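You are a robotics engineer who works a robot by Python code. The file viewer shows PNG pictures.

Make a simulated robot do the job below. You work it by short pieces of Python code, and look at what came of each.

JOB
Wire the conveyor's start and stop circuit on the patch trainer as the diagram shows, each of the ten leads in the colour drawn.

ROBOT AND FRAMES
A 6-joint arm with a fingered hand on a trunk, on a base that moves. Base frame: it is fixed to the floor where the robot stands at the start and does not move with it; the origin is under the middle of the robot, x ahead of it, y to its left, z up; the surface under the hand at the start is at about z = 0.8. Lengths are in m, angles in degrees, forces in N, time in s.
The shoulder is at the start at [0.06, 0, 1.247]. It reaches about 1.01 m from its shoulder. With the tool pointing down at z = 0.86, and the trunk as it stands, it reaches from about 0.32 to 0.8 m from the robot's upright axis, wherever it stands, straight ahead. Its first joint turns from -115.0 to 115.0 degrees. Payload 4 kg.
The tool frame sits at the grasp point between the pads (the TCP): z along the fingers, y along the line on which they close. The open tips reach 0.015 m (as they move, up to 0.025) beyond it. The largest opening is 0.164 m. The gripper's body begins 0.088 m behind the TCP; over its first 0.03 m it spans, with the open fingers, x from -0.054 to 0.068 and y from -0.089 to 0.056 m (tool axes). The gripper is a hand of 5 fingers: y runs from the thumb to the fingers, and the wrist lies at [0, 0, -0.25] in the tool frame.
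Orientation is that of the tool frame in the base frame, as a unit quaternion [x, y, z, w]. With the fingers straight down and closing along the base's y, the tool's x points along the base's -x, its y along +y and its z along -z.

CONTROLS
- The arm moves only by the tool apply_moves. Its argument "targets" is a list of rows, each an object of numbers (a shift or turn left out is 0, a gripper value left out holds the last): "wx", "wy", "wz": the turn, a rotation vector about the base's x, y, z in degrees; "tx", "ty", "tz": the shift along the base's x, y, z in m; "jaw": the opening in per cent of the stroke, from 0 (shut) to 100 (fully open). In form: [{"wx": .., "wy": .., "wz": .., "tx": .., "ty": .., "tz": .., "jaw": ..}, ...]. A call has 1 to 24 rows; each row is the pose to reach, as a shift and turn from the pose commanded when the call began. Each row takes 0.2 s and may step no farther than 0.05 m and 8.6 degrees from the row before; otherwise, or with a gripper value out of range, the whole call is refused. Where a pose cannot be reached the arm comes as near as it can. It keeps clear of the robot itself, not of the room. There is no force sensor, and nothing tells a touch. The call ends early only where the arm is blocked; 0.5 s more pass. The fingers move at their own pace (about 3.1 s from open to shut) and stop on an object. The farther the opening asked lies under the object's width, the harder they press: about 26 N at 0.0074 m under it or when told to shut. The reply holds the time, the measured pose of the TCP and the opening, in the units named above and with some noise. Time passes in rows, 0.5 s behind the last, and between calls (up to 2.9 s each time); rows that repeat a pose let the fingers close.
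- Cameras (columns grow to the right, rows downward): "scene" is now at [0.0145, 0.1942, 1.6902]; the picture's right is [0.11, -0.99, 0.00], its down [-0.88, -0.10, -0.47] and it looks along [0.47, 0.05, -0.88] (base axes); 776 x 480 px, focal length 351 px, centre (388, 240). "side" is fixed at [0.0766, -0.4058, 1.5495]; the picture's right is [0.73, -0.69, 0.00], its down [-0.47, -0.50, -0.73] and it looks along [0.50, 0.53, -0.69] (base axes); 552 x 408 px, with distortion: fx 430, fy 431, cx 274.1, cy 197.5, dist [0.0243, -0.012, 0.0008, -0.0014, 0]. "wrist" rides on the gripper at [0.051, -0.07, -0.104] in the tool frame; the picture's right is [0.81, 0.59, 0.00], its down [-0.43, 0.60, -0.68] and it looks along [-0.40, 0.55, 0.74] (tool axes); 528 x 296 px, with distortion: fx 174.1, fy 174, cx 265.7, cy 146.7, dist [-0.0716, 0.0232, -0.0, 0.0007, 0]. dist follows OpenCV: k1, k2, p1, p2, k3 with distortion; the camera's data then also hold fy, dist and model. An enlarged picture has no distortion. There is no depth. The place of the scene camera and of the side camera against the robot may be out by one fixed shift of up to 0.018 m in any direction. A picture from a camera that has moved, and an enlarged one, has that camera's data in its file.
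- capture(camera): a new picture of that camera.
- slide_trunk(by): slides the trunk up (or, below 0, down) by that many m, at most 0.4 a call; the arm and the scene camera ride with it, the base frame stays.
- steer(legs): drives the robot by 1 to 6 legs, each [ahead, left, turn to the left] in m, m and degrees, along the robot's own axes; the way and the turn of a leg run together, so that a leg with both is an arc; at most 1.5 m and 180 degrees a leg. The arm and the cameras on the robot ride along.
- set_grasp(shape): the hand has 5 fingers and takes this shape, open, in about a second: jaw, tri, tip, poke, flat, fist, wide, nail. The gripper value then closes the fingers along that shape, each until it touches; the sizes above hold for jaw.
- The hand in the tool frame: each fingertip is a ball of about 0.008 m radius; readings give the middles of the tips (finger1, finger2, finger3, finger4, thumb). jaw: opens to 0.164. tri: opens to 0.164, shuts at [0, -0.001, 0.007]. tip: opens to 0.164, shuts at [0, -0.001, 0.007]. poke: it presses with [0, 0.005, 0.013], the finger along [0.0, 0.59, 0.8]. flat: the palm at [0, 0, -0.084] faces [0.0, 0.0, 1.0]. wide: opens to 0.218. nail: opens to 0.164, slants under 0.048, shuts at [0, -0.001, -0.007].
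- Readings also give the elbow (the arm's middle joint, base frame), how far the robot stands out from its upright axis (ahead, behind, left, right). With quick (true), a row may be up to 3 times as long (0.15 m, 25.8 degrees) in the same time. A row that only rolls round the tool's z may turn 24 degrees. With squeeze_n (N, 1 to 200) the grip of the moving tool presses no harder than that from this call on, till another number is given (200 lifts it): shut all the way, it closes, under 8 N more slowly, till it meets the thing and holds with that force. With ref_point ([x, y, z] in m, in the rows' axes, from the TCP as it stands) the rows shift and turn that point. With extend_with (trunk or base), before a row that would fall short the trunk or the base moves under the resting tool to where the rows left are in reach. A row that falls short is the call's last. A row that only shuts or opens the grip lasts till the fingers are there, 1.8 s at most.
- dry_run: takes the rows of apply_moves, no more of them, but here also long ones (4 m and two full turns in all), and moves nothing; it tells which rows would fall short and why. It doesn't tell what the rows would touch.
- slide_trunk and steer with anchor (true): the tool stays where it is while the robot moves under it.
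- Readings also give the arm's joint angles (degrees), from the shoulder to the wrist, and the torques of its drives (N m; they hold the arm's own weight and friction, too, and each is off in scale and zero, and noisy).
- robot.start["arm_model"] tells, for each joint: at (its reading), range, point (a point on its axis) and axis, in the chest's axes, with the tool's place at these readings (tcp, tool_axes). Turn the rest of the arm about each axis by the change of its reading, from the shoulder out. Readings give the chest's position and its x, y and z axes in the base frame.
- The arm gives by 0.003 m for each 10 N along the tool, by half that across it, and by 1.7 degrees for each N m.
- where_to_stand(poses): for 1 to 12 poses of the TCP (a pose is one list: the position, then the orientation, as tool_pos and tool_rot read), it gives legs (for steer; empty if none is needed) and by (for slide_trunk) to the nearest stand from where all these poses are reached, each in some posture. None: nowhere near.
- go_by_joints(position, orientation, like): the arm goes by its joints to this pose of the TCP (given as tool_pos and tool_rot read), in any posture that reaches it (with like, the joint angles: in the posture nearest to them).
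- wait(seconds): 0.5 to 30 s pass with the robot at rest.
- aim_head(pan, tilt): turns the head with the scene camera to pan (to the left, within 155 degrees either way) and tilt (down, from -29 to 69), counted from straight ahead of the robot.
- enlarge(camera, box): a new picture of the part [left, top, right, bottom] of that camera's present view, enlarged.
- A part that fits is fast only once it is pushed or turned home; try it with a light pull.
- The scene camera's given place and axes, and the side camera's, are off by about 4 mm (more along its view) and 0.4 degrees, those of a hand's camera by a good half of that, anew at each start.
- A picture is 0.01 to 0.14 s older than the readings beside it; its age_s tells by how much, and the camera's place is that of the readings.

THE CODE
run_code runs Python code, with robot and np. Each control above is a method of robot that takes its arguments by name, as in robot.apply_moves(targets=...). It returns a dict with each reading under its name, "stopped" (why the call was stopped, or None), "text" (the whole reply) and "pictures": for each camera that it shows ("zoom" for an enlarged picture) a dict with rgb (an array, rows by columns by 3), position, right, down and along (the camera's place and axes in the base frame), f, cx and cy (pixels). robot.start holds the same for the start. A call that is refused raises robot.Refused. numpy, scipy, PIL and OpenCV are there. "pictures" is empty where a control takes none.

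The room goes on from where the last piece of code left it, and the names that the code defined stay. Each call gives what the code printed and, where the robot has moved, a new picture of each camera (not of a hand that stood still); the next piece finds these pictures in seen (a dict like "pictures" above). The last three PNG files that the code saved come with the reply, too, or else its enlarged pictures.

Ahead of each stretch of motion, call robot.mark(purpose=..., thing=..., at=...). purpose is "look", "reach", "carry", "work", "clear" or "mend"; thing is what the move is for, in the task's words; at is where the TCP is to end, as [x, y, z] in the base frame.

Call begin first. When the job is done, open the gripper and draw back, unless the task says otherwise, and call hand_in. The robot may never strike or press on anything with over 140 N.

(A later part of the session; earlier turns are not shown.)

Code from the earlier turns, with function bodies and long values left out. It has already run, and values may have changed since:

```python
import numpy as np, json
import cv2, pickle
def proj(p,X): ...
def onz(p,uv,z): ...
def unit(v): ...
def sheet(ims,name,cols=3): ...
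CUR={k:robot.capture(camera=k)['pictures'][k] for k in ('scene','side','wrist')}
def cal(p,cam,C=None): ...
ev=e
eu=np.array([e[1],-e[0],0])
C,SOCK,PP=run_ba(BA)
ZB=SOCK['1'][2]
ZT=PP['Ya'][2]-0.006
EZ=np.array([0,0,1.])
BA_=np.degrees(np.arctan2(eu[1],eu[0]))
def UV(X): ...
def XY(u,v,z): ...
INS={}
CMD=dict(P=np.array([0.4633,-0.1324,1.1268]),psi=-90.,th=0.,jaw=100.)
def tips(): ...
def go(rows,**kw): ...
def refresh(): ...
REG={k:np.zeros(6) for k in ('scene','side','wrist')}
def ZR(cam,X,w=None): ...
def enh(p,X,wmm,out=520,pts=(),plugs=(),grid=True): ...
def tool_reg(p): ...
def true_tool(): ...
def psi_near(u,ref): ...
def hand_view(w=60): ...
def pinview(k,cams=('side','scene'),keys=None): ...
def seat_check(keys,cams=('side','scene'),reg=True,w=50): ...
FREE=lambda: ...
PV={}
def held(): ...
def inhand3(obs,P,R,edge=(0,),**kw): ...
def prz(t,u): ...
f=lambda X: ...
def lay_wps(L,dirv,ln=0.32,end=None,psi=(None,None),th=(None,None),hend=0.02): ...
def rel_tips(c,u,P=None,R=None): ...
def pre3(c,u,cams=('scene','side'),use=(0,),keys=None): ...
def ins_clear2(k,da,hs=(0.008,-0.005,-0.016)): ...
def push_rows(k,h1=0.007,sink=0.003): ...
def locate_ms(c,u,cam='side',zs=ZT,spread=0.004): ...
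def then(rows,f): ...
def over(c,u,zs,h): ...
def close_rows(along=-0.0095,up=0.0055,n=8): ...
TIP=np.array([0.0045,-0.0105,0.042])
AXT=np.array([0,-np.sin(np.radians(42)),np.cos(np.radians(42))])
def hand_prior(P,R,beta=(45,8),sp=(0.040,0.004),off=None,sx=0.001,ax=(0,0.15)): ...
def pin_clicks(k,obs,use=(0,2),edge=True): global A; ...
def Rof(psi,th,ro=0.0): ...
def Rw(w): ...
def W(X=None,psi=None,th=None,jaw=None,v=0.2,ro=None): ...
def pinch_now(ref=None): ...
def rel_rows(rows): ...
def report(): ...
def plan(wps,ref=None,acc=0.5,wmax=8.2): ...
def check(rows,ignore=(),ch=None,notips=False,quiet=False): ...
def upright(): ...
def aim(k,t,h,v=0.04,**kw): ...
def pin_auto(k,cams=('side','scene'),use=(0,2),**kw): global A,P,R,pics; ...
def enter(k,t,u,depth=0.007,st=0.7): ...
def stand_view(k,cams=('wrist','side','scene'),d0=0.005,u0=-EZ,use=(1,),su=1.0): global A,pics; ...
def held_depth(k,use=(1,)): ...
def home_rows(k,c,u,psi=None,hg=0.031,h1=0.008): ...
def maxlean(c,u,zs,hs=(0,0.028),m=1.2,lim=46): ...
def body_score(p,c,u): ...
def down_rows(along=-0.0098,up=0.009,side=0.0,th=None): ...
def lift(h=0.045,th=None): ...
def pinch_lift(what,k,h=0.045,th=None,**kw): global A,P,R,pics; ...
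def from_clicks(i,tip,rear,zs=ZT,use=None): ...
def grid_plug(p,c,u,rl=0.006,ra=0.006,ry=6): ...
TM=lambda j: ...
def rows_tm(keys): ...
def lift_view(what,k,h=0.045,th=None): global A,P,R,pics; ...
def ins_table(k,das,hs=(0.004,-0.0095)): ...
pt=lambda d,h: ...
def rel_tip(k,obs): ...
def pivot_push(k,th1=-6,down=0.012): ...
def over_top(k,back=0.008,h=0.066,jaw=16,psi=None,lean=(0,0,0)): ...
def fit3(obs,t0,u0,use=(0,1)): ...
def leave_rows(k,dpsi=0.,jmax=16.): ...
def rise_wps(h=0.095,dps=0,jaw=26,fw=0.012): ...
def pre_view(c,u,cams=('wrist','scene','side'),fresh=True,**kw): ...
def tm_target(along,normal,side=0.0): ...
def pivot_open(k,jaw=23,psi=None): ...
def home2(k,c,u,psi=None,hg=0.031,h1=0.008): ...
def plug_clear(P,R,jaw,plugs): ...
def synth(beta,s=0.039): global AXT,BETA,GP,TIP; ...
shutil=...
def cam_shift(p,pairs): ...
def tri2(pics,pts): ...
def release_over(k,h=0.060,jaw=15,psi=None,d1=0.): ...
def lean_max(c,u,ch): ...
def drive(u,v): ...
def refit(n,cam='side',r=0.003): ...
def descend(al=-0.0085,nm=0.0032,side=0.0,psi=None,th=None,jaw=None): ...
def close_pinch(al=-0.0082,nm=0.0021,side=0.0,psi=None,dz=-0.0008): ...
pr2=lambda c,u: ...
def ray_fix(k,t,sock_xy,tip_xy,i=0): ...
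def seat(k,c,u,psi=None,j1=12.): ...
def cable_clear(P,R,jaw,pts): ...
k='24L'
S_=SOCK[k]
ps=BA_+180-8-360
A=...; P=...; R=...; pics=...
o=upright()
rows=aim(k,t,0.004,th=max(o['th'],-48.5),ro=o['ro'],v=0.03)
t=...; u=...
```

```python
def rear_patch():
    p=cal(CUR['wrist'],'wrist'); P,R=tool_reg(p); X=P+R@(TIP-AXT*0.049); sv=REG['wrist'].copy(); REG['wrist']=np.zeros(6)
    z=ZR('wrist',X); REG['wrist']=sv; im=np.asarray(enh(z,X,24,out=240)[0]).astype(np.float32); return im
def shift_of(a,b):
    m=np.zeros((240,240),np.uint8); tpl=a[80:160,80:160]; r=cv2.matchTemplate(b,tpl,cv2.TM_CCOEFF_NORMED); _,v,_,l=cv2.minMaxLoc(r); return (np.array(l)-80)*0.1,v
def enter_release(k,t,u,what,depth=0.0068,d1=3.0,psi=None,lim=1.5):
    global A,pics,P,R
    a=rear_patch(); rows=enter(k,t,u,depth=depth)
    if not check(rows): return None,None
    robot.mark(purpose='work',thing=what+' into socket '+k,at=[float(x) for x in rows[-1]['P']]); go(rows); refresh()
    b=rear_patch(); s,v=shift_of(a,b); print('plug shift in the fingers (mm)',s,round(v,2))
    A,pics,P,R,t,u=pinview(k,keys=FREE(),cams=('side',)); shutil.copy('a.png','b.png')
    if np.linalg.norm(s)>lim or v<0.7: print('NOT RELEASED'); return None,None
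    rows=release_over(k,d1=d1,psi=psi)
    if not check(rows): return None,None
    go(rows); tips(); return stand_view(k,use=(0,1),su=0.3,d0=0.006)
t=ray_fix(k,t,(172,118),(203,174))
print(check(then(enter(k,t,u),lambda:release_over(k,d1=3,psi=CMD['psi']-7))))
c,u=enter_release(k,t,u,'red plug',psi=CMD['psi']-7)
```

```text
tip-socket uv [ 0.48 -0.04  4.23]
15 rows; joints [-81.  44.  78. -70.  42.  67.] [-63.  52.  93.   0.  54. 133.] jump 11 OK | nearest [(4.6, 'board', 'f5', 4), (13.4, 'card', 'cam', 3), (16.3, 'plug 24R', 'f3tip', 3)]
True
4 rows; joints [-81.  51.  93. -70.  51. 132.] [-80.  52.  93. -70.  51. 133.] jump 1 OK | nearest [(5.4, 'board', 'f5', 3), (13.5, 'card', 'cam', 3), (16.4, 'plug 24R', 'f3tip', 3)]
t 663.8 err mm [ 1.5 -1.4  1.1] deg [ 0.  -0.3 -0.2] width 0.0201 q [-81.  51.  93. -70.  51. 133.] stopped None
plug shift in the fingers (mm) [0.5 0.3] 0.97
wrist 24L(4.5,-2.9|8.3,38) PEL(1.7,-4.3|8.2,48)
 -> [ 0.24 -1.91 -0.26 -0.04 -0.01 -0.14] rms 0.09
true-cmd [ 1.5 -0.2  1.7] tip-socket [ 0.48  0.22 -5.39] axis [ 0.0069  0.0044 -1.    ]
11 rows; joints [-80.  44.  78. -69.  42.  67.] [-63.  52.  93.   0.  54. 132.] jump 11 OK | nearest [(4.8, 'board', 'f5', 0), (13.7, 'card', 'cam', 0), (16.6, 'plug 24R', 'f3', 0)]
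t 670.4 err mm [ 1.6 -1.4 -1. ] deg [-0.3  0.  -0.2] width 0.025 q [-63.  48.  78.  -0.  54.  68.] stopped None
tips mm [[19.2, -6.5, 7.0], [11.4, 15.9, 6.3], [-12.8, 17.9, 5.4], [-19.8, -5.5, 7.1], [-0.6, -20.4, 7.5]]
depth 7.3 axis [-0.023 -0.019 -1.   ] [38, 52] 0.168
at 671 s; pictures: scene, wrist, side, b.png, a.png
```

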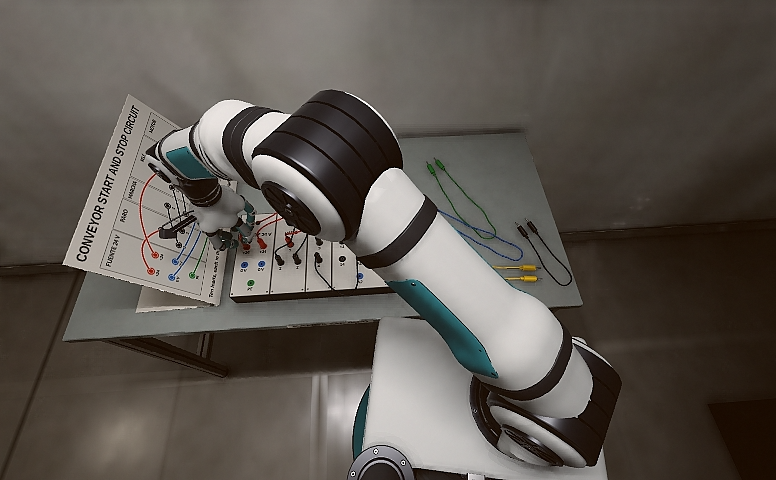

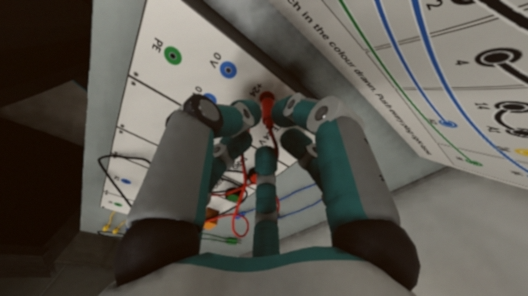

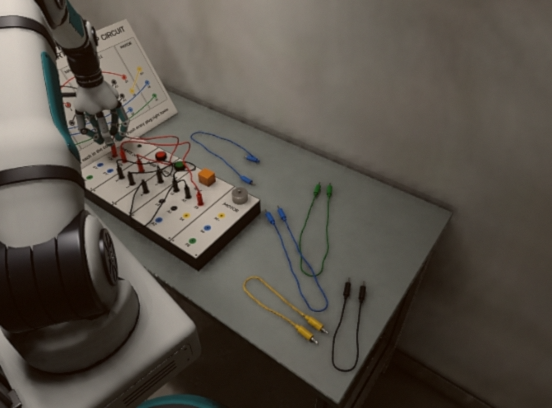

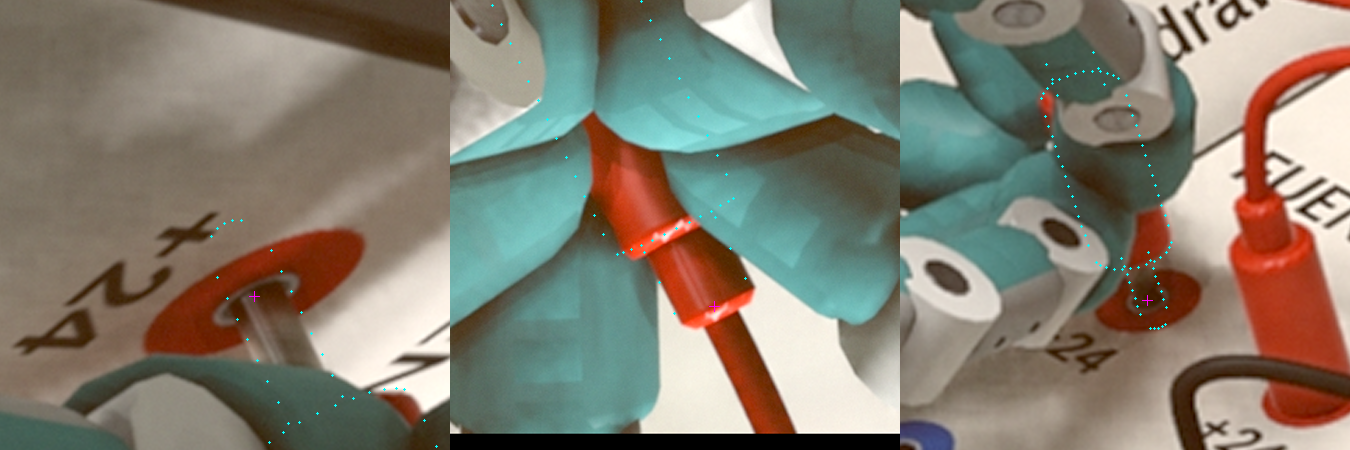

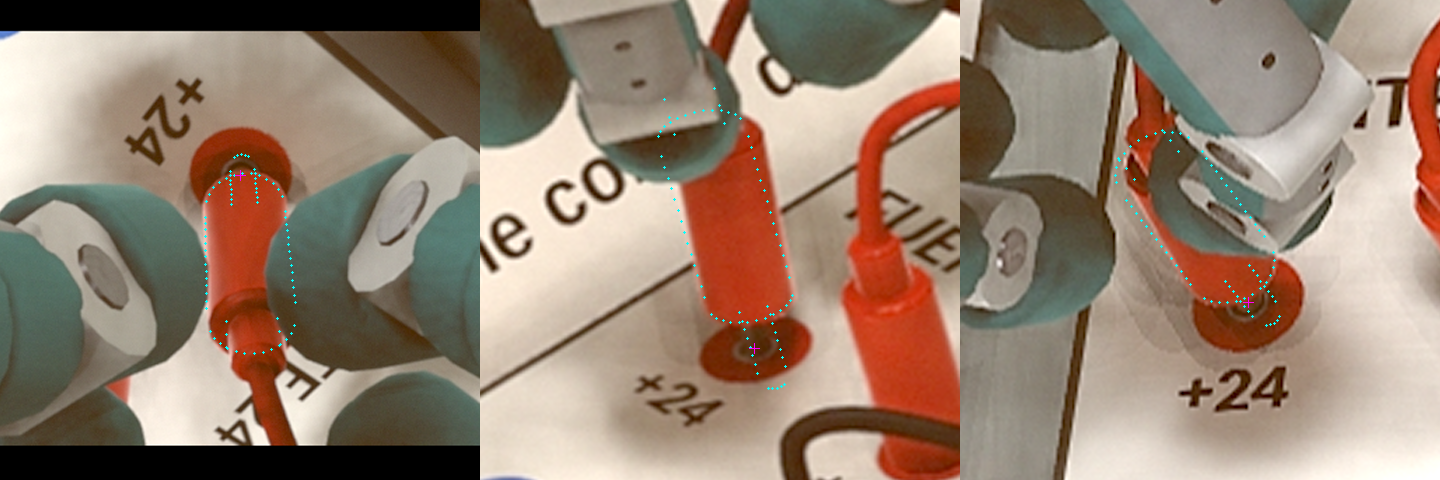

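```python
u=unit([-0.075,0.005,-1]); c=S_+EZ*(-0.003)-u*0.0275
r=seat(k,c,u,psi=CMD['psi']-2)
```

```text
14 rows; joints [-63.  49.  77.   0.  49.  69.] [-63.  53.  78.   0.  53.  69.] jump 1 OK | nearest [(-1.3, 'board', 'f1tip', 13), (7.5, 'plug 24R', 'f3', 13), (40.2, 'plug 2L', 'f4', 13)]
t 674.5 err mm [ 3.3 -2.  12.7] deg [-0.1 -0.4 -0.2] width 0.0183 q [-63.  52.  77.  -0.  51.  70.] stopped None
tips mm [[11.1, -2.9, 2.9], [5.9, 8.5, 3.2], [-6.0, 8.6, 3.2], [-9.2, -5.0, 2.4], [-0.1, -10.8, 4.0]]
tips over socket [[1.4, 11.5, 24.7], [10.8, 3.2, 24.4], [7.4, -8.2, 24.4], [-6.6, -7.3, 25.1], [-9.4, 3.1, 23.5]]
at 675 s; pictures: scene, wrist, side, a.png
```

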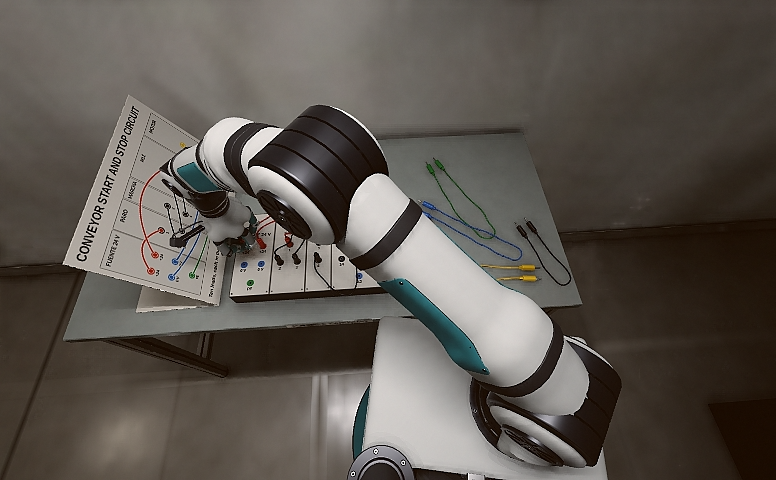

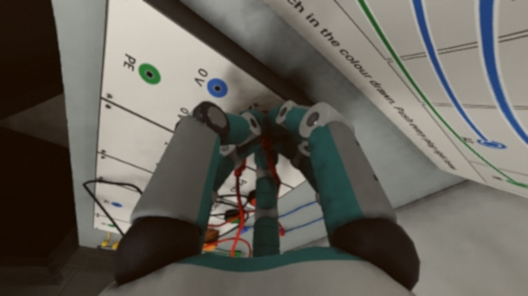

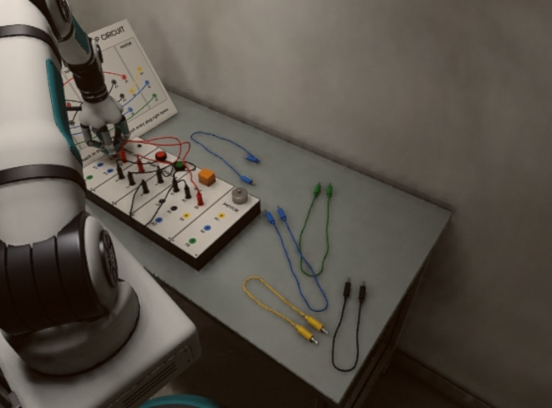

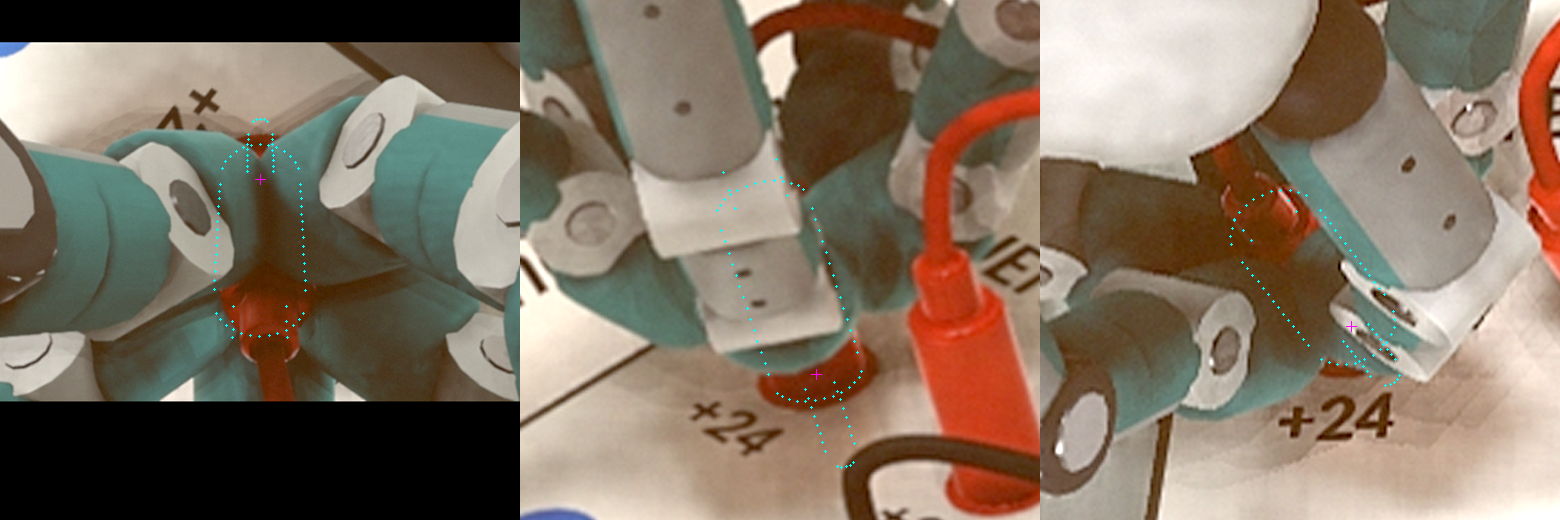

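```python
INS['24L']=1
c,u=refit('K2a'); cT,uT=refit('K2b'); ps=psi_near(u,CMD['psi']-130); print(ps,(cT-c)@np.cross(EZ,u),(cT-c)@u)
r1=leave_rows(k,0,16); Xh=over(c,u,ZT,0.028)
rows=then(r1,lambda:plan(rise_wps(h=0.115,jaw=22,fw=0.0)+[W(XY(0.47,0.30,ZB+0.17),psi=CMD['psi']-35,th=0,jaw=23,v=0.22),W(XY(0.48,-0.05,ZB+0.15),psi=ps+40,th=15,v=0.24),W(Xh+EZ*0.07+ev*0.015,psi=ps+4,th=40,v=0.18),W(Xh,psi=ps,th=46,v=0.1)]))
if check(rows):
    robot.mark(purpose='clear',thing='red plug in socket 24L',at=[float(x) for x in rows[8]['P']]); go(rows[:9])
    robot.mark(purpose='reach',thing='first plug of the last black lead',at=[float(x) for x in rows[-1]['P']]); go(rows[9:])
    seat_check(['24L','24R']); shutil.copy('a.png','b.png'); c2,u2=pre_view(c,u,fresh=False)
```

```text
K2a [ 0.4947 -0.2299  0.8035] 20.0 4.9
K2b [ 0.5052 -0.2588  0.8035] 20.1 4.88
-329.6644199805364 -0.03077041945887072 8.844601109487358e-05
32 rows; joints [-63.   5.  77.   0.  33.  13.] [ 35.  53. 135. 105.  60. 105.] jump 15 OK | nearest [(-8.4, 'plug 24L', 'f3tip', 0), (4.3, 'board', 'f1tip', 0), (8.4, 'plug 24R', 'f3', 3)]
t 677.4 err mm [ 1.8 -1.7 -1.2] deg [-0.3 -0.1  0.1] width 0.0352 q [-63.  42.  78.  -0.  60.  70.] stopped None
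t 683.1 err mm [ 2.3 -0.9 -1.1] deg [-0.   0.4 -0.1] width 0.0352 q [ 35.  36. 133. 105.  42.  14.] stopped None
true-cmd [0.4 0.2 1.3] plug moved [-2.   1.4  0. ] -6.0 score 4.27 | tips along/left/normal [[-3.5, -17.6, 28.4], [-6.1, 11.6, 28.9]] heights [34.4 34.9]
at 683 s; pictures: scene, wrist, side, b.png, a.png
```

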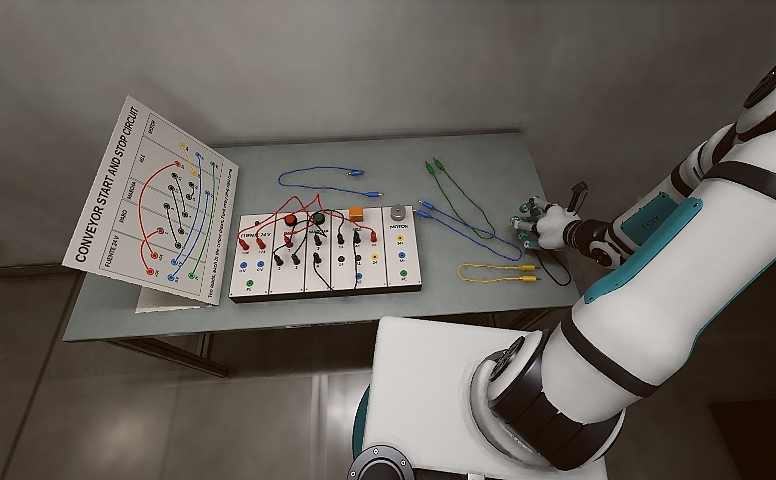

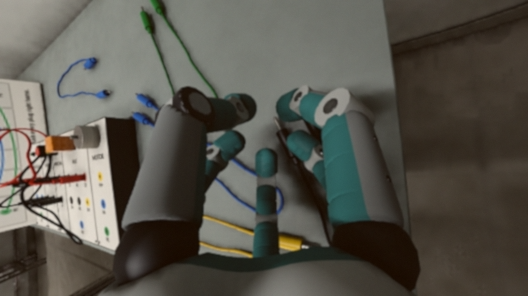

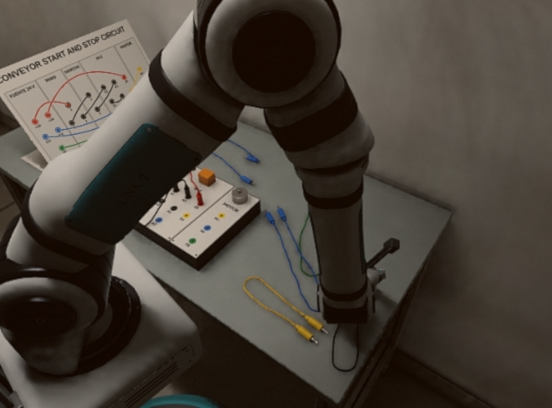

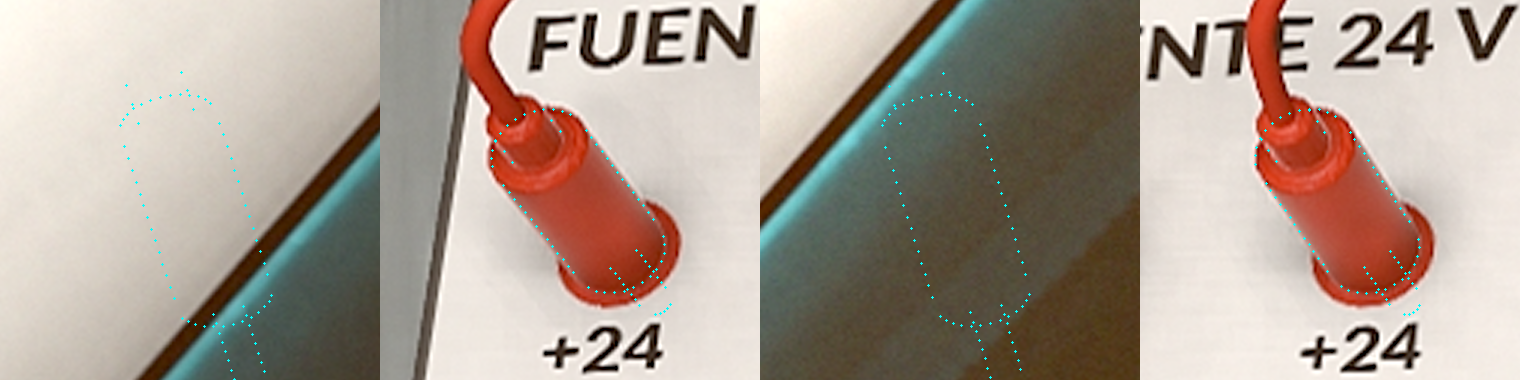

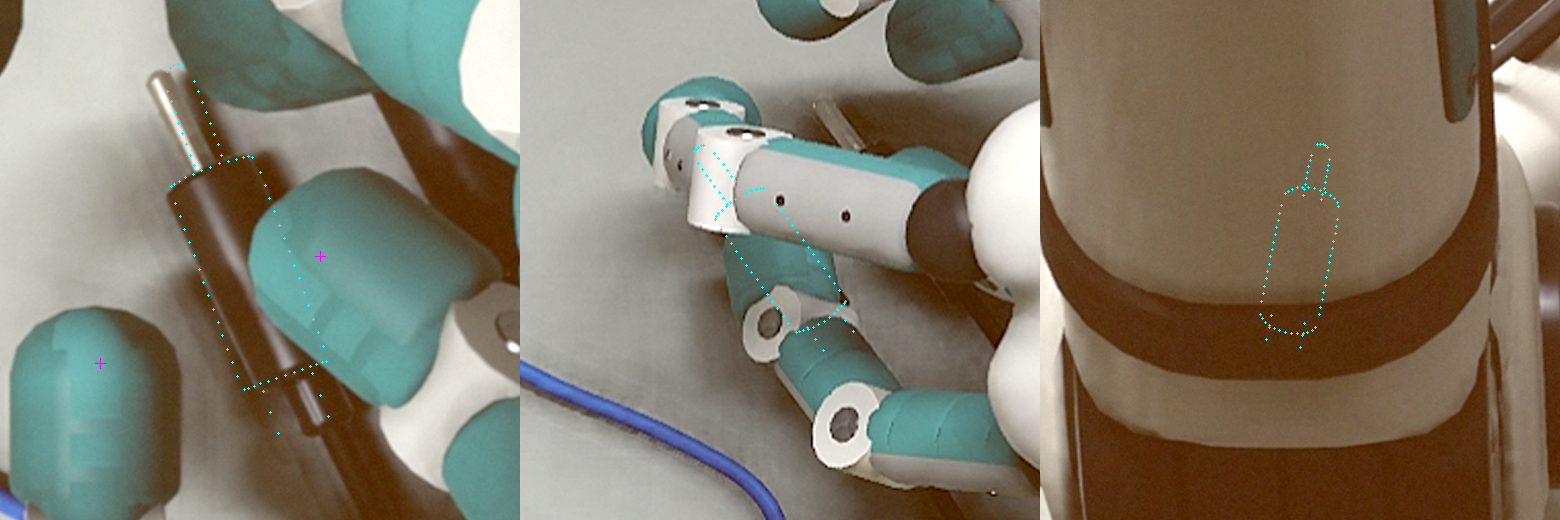

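```python
def pre_clicks(c,tip,rear,w=70,out=520,z=None):
    hw=ZR('wrist',c,130); a=enh(hw,c,w,out=out); z=c[2] if z is None else z
    t_=onz(hw,a[1](tip),z); r_=onz(hw,a[1](rear),z); u_=unit(t_-r_); c_=(t_-u_*0.0305+r_+u_*0.0225)/2
    P,R=true_tool(); tl=rel_tips(c_,u_,P,R); PV.update(tl=tl,u=u_,c=c_); print('length',round(np.linalg.norm(t_-r_)*1e3,1),'dir',round(np.degrees(np.arctan2(u_[1],u_[0]))-BA_,1),np.round(tl*1e3,1).tolist()); return c_,u_
c2,u2=pre_clicks(c,(157,77),(326,424))
rows=descend(al=-0.0085,nm=0.003,side=0.0005,jaw=22)
if check(rows):
    go(rows); tips(); c2,u2=pre_view(c2,u2,ry=2,rl=0.003,ra=0.003,cams=('wrist','scene'))
```

```text
length 52.8 dir 20.3 [[-5.3, -16.6, 28.4], [-4.7, 12.7, 28.9]]
4 rows; joints [ 35.  39. 132. 107.  43.   8.] [ 35.  42. 133. 109.  44.  11.] jump 3 OK | nearest [(-1.3, 'table', 'f2tip', 3), (219.6, 'board', 'f4', 3), (253.2, 'motor', 'f4', 0)]
t 684.4 err mm [ 2.4 -1.1 -0.4] deg [-0.   0.4 -0. ] width 0.0355 q [ 36.  41. 132. 108.  43.   9.] stopped None
tips mm [[24.6, -8.1, 6.4], [15.4, 19.8, 6.8], [-14.5, 19.9, 6.3], [-25.6, -7.7, 7.4], [-0.4, -25.9, 6.1]]
true-cmd [-0.   0.5  0.8] plug moved [0.2 1.  0. ] 0.0 score 4.63 | tips along/left/normal [[-9.3, -14.9, 3.1], [-9.6, 15.0, 3.4]] heights [9.1 9.4]
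at 684 s; pictures: scene, wrist, side, a.png
```

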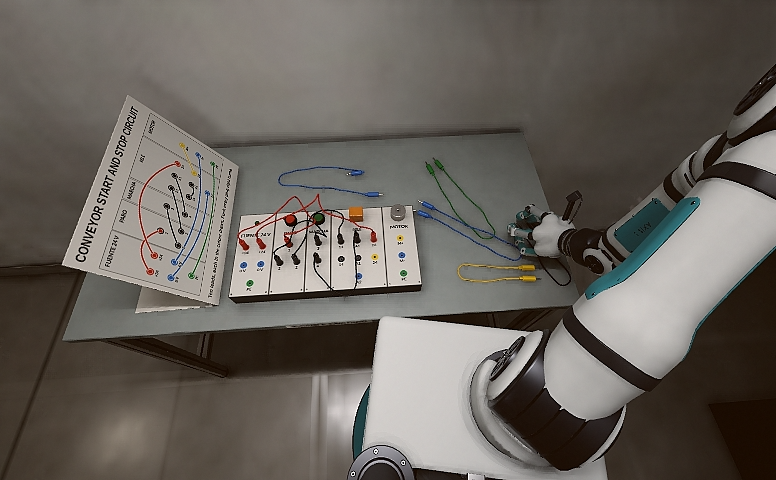

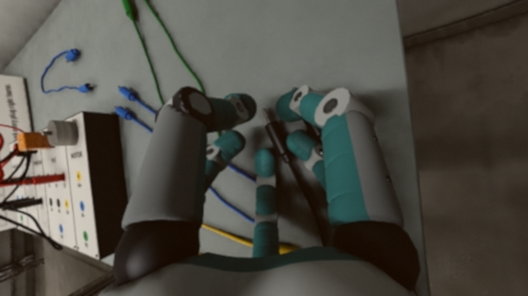

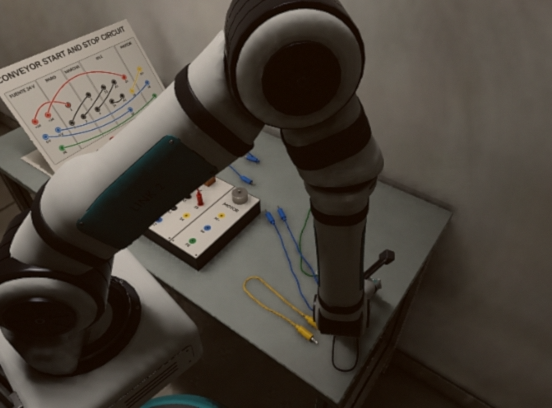

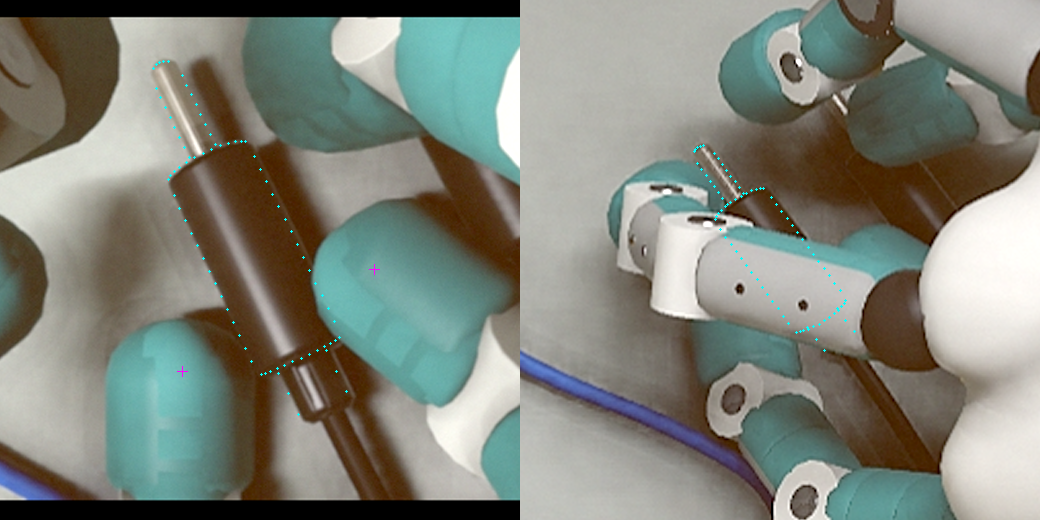

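```python
def pinch_and_lift(what,k,h=0.055,th=38,**kw):
    global A,pics,P,R
    rows=close_pinch(**kw)
    if check(rows):
        go(rows,squeeze_n=10); T=tips()
        if T[1][0]-T[2][0]>0.022: lift_view(what,k,h=h,th=th)
        else: A,pics,P,R=hand_view()
pinch_and_lift('black plug','A1 (lower)' and 'A1b',al=-0.0085)
```

```text
6 rows; joints [ 36.  43. 132. 109.  44.   6.] [ 36.  44. 132. 109.  44.   7.] jump 2 OK | nearest [(-3.3, 'table', 'f2tip', 4), (221.7, 'board', 'f4', 0), (255.7, 'motor', 'f4', 0)]
t 686.1 err mm [ 1.  -1.4  0.6] deg [-0.   0.4 -0. ] width 0.0237 q [ 36.  43. 132. 108.  44.   7.] stopped None
tips mm [[9.3, -3.9, 1.5], [12.0, 8.2, 2.9], [-11.7, 8.1, 3.1], [-8.1, -4.6, 1.0], [0.1, -12.2, 3.5]]
tips mm [[9.3, -3.9, 1.5], [12.0, 8.2, 2.9], [-11.7, 8.1, 3.1], [-8.1, -4.6, 1.0], [0.1, -12.2, 3.5]]
t 687.5 err mm [ 0.9 -1.5 -0.6] deg [ 0.2  0.3 -0.1] width 0.0191 q [ 32.  30. 134.  95.  33.  27.] stopped None
tips mm [[7.8, -2.7, 0.8], [10.8, 8.1, 4.1], [-12.5, 8.3, 4.4], [-7.3, -3.6, 0.8], [0.1, -11.4, 4.1]]
at 688 s; pictures: scene, wrist, side, a.png
```

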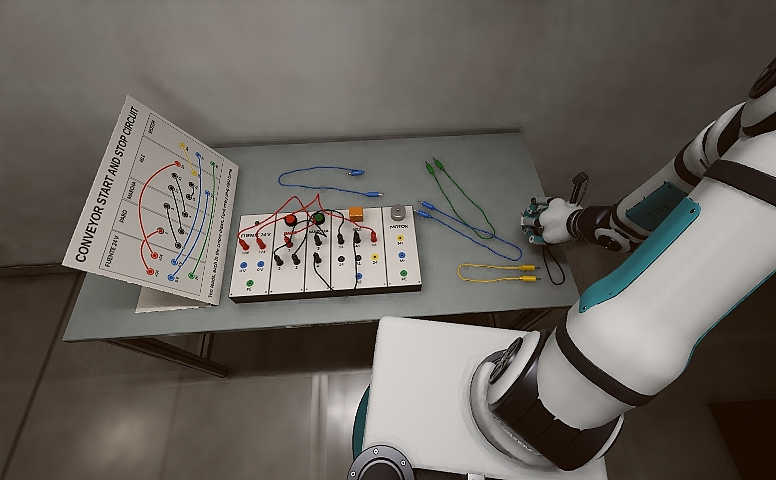

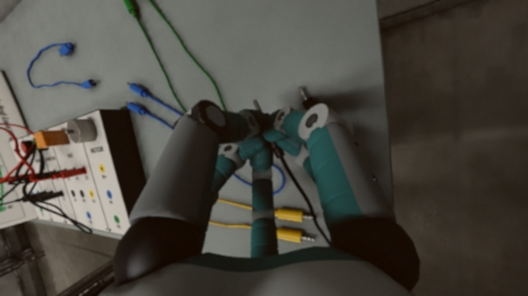

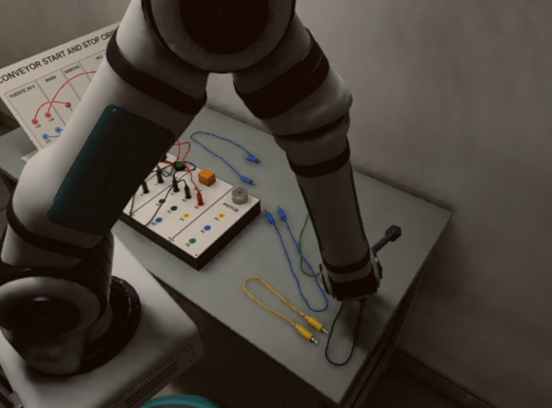

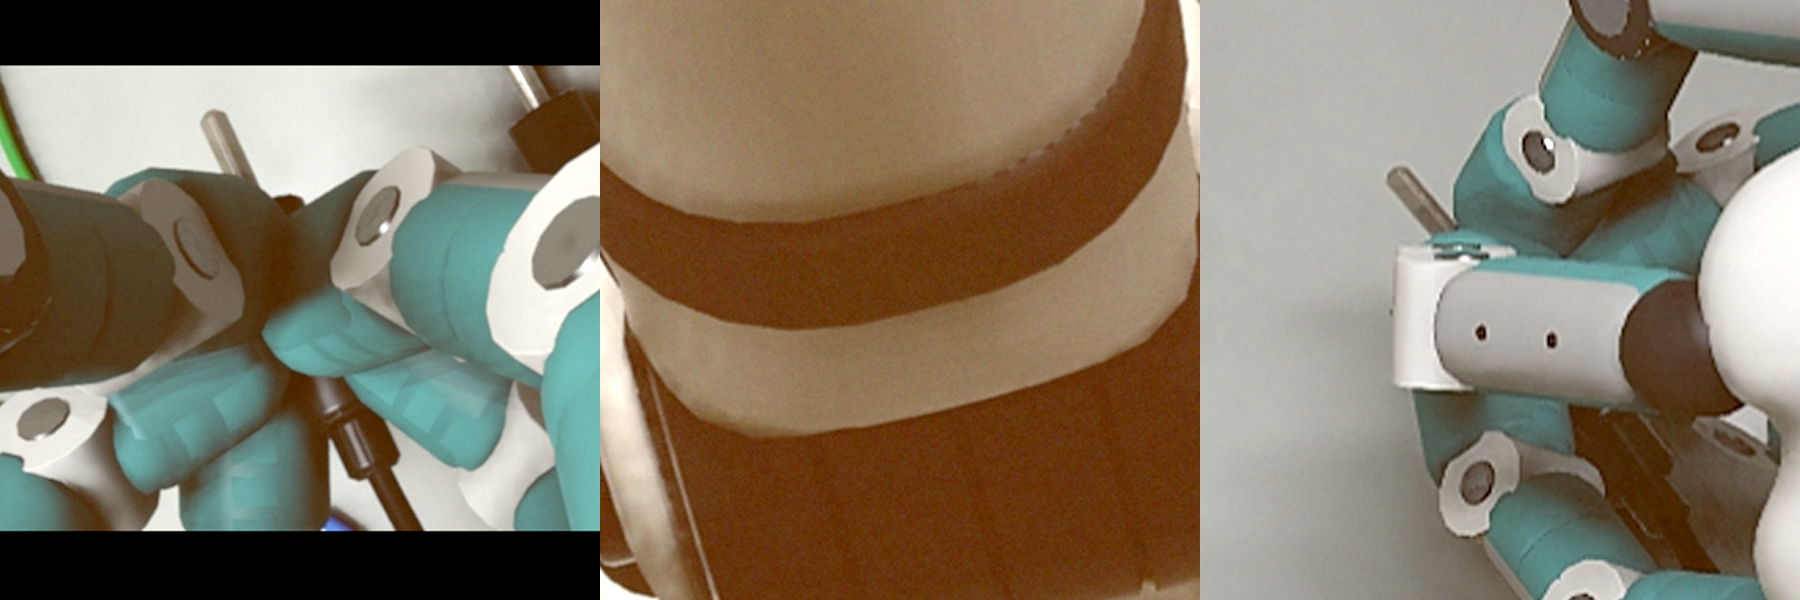

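```python
t,u=inhand3([(0,(212,119),0.0),(0,(375,466),0.053)],P,R,edge=(),beta=(47,3),sp=(0.040,0.002),ax=(0.0,0.1)); RE=TIP-AXT*0.053
pw=cal(CUR['wrist'],'wrist'); print('twin tip',UV(onz(ZR('wrist',cT,130),proj(ZR('wrist',cT,130),cT)[0],ZT+0.006)))
print(UV(onz(pics[0],A[0][1]((548,106)),ZT+0.006)),UV(cT+uT*0.0145))
k='A1b'; S_=SOCK[k]; us,vs,_=UV(S_); o=upright(); ins_table(k,range(-70,-39,5),hs=(0.004,-0.007))
X=S_+EZ*0.03; refresh(); pz=[ZR('side',X,100),ZR('scene',X,80)]
Az=[enh(p,X,180,out=800,pts=[S_+EZ*h for h in (0,0.02,0.04,0.06)]+[SOCK['A2']+EZ*h for h in (0,0.02)]) for p in pz]; sheet([a[0] for a in Az],'a.png')
```

```text
tip [ -0.9 -16.4  36.3] axis [ 0.002 -0.709  0.705] beta 45.2 pinch from tip 40.1 off axis 5.4 thumb behind tip 26.3 [-0.01 -0.02  0.02  0.02  0.03  0.09  0.    0.01 -0.12]
twin tip [ 0.5052 -0.2588  0.8035]
[ 0.5196 -0.2542  0.8035] [ 0.5189 -0.2539  0.8035]
-70 [(-0.7, 'plug 2R', 'cam'), (9.0, 'board', 'f5'), (11.6, 'plug 2L', 'cam')] 12.6 [[107, -39, 66, 154], [116, -33, 52, 146], [122, -22, 40, 130], [126, 0, 32, 103]]
-65 [(1.7, 'plug 2R', 'cam'), (9.0, 'board', 'f5'), (14.0, 'plug 2L', 'cam')] 11.2 [[110, -42, 64, 154], [117, -36, 50, 144], [123, -23, 38, 127], [126, 0, 32, 98]]
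-60 [(9.0, 'board', 'f5'), (9.1, 'plug 2R', 'cam'), (13.3, 'plug 4', 'f1')] 8.7 [[113, -45, 61, 154], [119, -39, 48, 142], [124, -25, 37, 123], [126, 0, 32, 93]]
-55 [(9.0, 'board', 'f5'), (11.2, 'plug 4', 'f1'), (19.3, 'plug 2R', 'cam')] 6.4 [[116, -49, 59, 153], [121, -42, 46, 141], [125, -26, 36, 120], [125, 0, 32, 88]]
-50 [(9.0, 'board', 'f5'), (10.9, 'plug 4', 'f1'), (28.5, 'plug A1t', 'f2tip')] 4.4 [[118, -53, 57, 154], [123, -45, 44, 140], [126, -27, 34, 116], [125, 0, 32, 83]]
-45 [(9.0, 'board', 'f5'), (10.7, 'plug 4', 'f1'), (29.6, 'plug A1t', 'f2tip')] 2.9 [[121, -57, 54, 154], [125, -48, 41, 139], [126, -29, 33, 112], [125, 0, 32, 78]]
-40 [(9.0, 'board', 'f5'), (12.4, 'plug 4', 'f1'), (30.7, 'plug A1t', 'f2tip')] 2.0 [[124, -62, 52, 155], [127, -52, 39, 138], [127, -30, 31, 109], [125, 0, 32, 73]]
at 690 s; pictures: a.png
```

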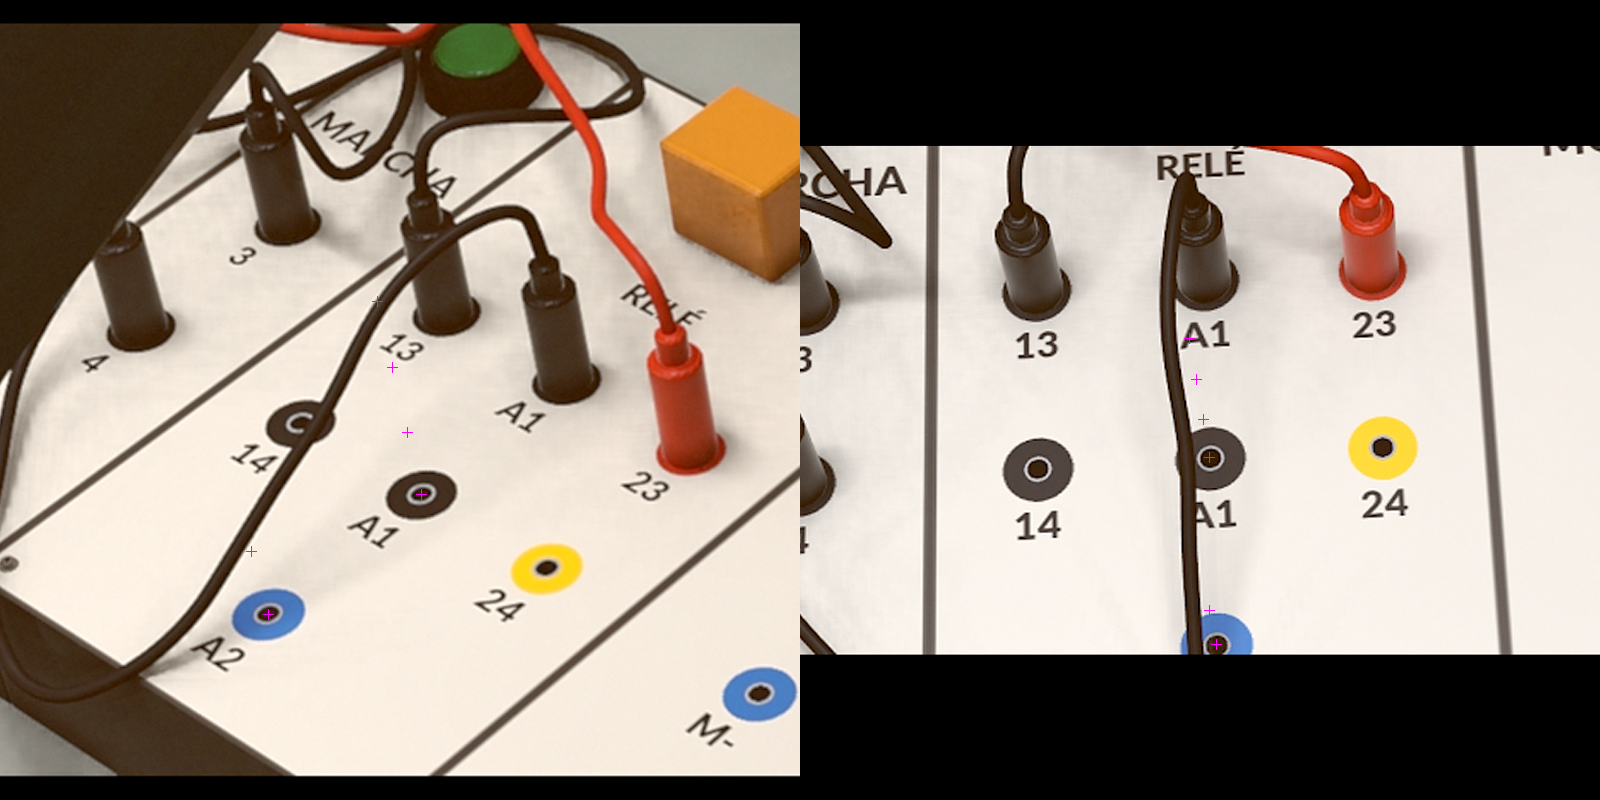

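```python
ps=BA_+180-55-360
r1=plan([W(XY(0.495,-0.243,ZT+0.19),th=2,psi=-305,v=0.15),W(XY(0.52,-0.25,ZT+0.32),th=-33,psi=-265,v=0.13),W(XY(0.525,-0.25,ZT+0.395),th=-41,psi=-250,v=0.06)],ref=RE)
def glide(X1,n,psi=None,th=None,ro=None,ref=None):
    X0=pinch_now(ref); k0=np.array([*X0,CMD['psi'],CMD['th'],CMD['ro']]); k1=np.array([*X1,*[a if b is None else b for a,b in zip(k0[3:],(psi,th,ro))]]); out=[]
    for i in range(1,n+1):
        d=k0+(k1-k0)*i/n; out.append(dict(P=d[:3]-Rof(d[3],d[4],d[5])@ref,psi=d[3],th=d[4],ro=d[5],jaw=CMD['jaw']))
    return out
rows=then(r1,lambda:glide(XY(0.437,-0.122,ZT+0.395),12,psi=ps,th=-43,ref=RE))
if check(rows):
    go(rows[:len(r1)]); go(rows[len(r1):]); tips(); refresh()
    X=XY(0.44,-0.11,ZT+0.03); sheet([enh(ZR(cam,X,w),X,240,out=700,pts=[XY(0.437,-0.122,ZT)])[0] for cam,w in (('side',150),('scene',130))],'a.png')
```

```text
31 rows; joints [-27. -27. 111. -48.  28.  38.] [ 30.  27. 142.  83.  62. 112.] jump 24 BAD | nearest [(68.2, 'table', 'f3tip', 0), (237.3, 'wall', 'cam', 7), (240.4, 'board', 'f4', 0)]
at 690 s; pictures: none, as the robot has not moved
```

```python
r1=plan([W(XY(0.495,-0.243,ZT+0.19),th=2,psi=-310,v=0.15),W(XY(0.52,-0.25,ZT+0.32),th=-33,psi=-280,v=0.13),W(XY(0.525,-0.25,ZT+0.395),th=-40,psi=-270,v=0.06)],ref=RE)
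rows=then(r1,lambda:glide(XY(0.437,-0.122,ZT+0.395),12,psi=-264,th=-40,ref=RE))
if check(rows):
    go(rows[:len(r1)]); go(rows[len(r1):]); tips(); refresh()
    X=XY(0.44,-0.11,ZT+0.03); sheet([enh(ZR(cam,X,w),X,240,out=700,pts=[XY(0.437,-0.122,ZT)])[0] for cam,w in (('side',150),('scene',130))],'a.png')
```

```text
30 rows; joints [-25.  -6. 106. -41.  27.  38.] [ 30.  27. 133.  84.  81. 121.] jump 25 BAD | nearest [(68.2, 'table', 'f3tip', 0), (223.4, 'wall', 'cam', 8), (240.3, 'board', 'f4', 0)]
at 690 s; pictures: none, as the robot has not moved
```

```python
r1=plan([W(XY(0.495,-0.243,ZT+0.19),th=2,psi=-305,v=0.15),W(XY(0.52,-0.25,ZT+0.32),th=-33,psi=-268,v=0.13),W(XY(0.525,-0.25,ZT+0.395),th=-41,psi=-256,v=0.06)],ref=RE)
rows=then(r1,lambda:glide(XY(0.437,-0.122,ZT+0.395),12,psi=-256,th=-41,ref=RE))
if check(rows):
    go(rows[:len(r1)]); go(rows[len(r1):]); tips(); refresh()
    X=XY(0.44,-0.11,ZT+0.03); sheet([enh(ZR(cam,X,w),X,240,out=700,pts=[XY(0.437,-0.122,ZT)])[0] for cam,w in (('side',150),('scene',130))],'a.png')
```

```text
31 rows; joints [-27. -10. 110. -46.  28.  38.] [ 30.  27. 133.  84.  78. 117.] jump 24 OK | nearest [(67.9, 'table', 'f3tip', 0), (235.9, 'wall', 'cam', 8), (240.3, 'board', 'f4', 0)]
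t 697.2 err mm [ 0.9 -1.3 -1.7] deg [-0.   0.1 -0.3] width 0.0193 q [ -6.   2. 114. -45.  66. 102.] stopped None
t 700.2 err mm [ 0.8 -0.6 -0.6] deg [-0.   0.  -0.2] width 0.0193 q [-26. -10. 126. -41.  78. 116.] stopped None
tips mm [[7.8, -2.7, 0.8], [10.8, 8.1, 4.1], [-10.8, 8.6, 5.4], [-7.3, -3.6, 0.8], [0.1, -11.4, 4.1]]
at 701 s; pictures: scene, wrist, side, a.png
```

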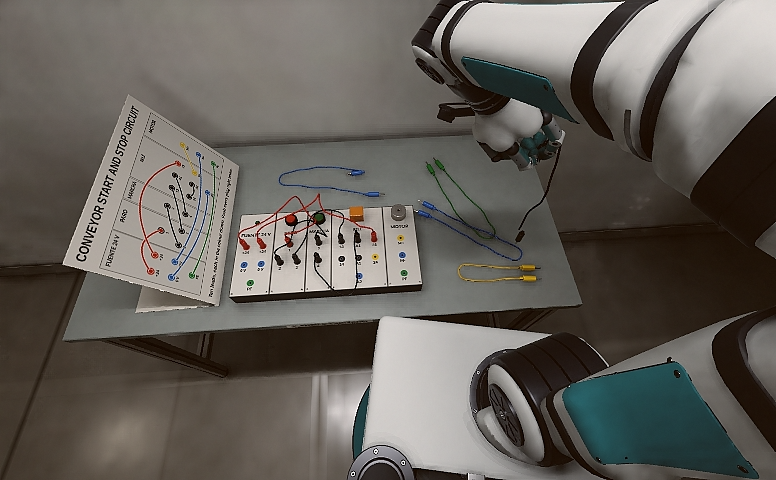

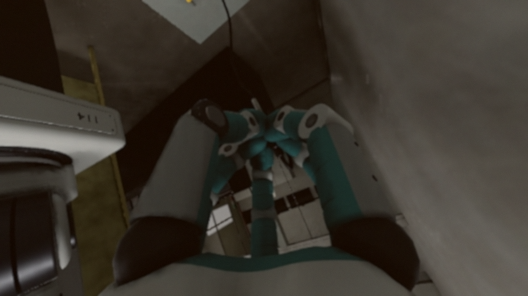

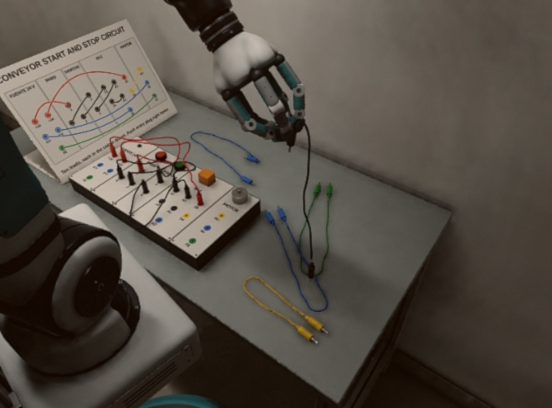

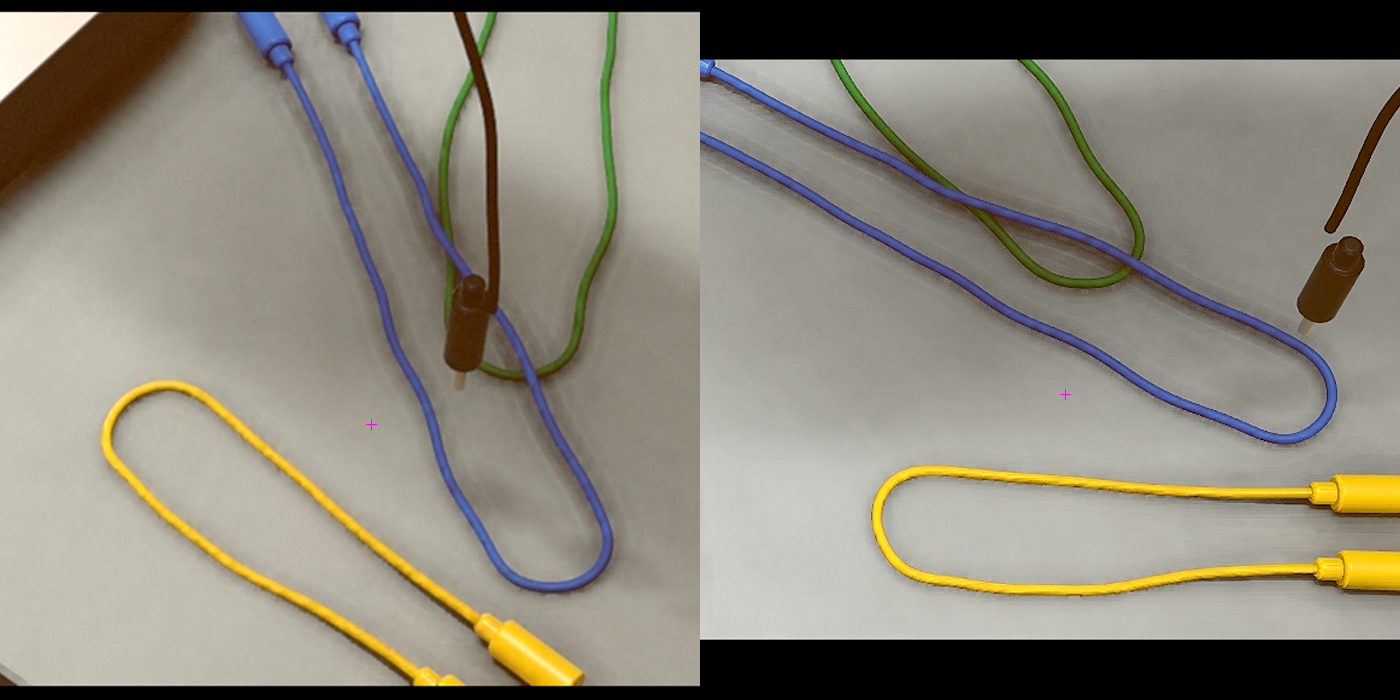

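```python
p1=ZR('side',X,150); p2=ZR('scene',X,130); a1=enh(p1,X,240,out=700); a2=enh(p2,X,240,out=700)
A,pics,P,R=hand_view(); tips()
sheet([A[0][0],A[1][0],a1[0].resize((600,600))],'a.png'); sheet([a1[0],a2[0]],'b.png')
```

```text
tips mm [[7.8, -2.7, 0.8], [10.8, 8.1, 4.1], [-10.8, 8.6, 5.4], [-7.3, -3.6, 0.8], [0.1, -11.4, 4.1]]
at 704 s; pictures: a.png, b.png
```

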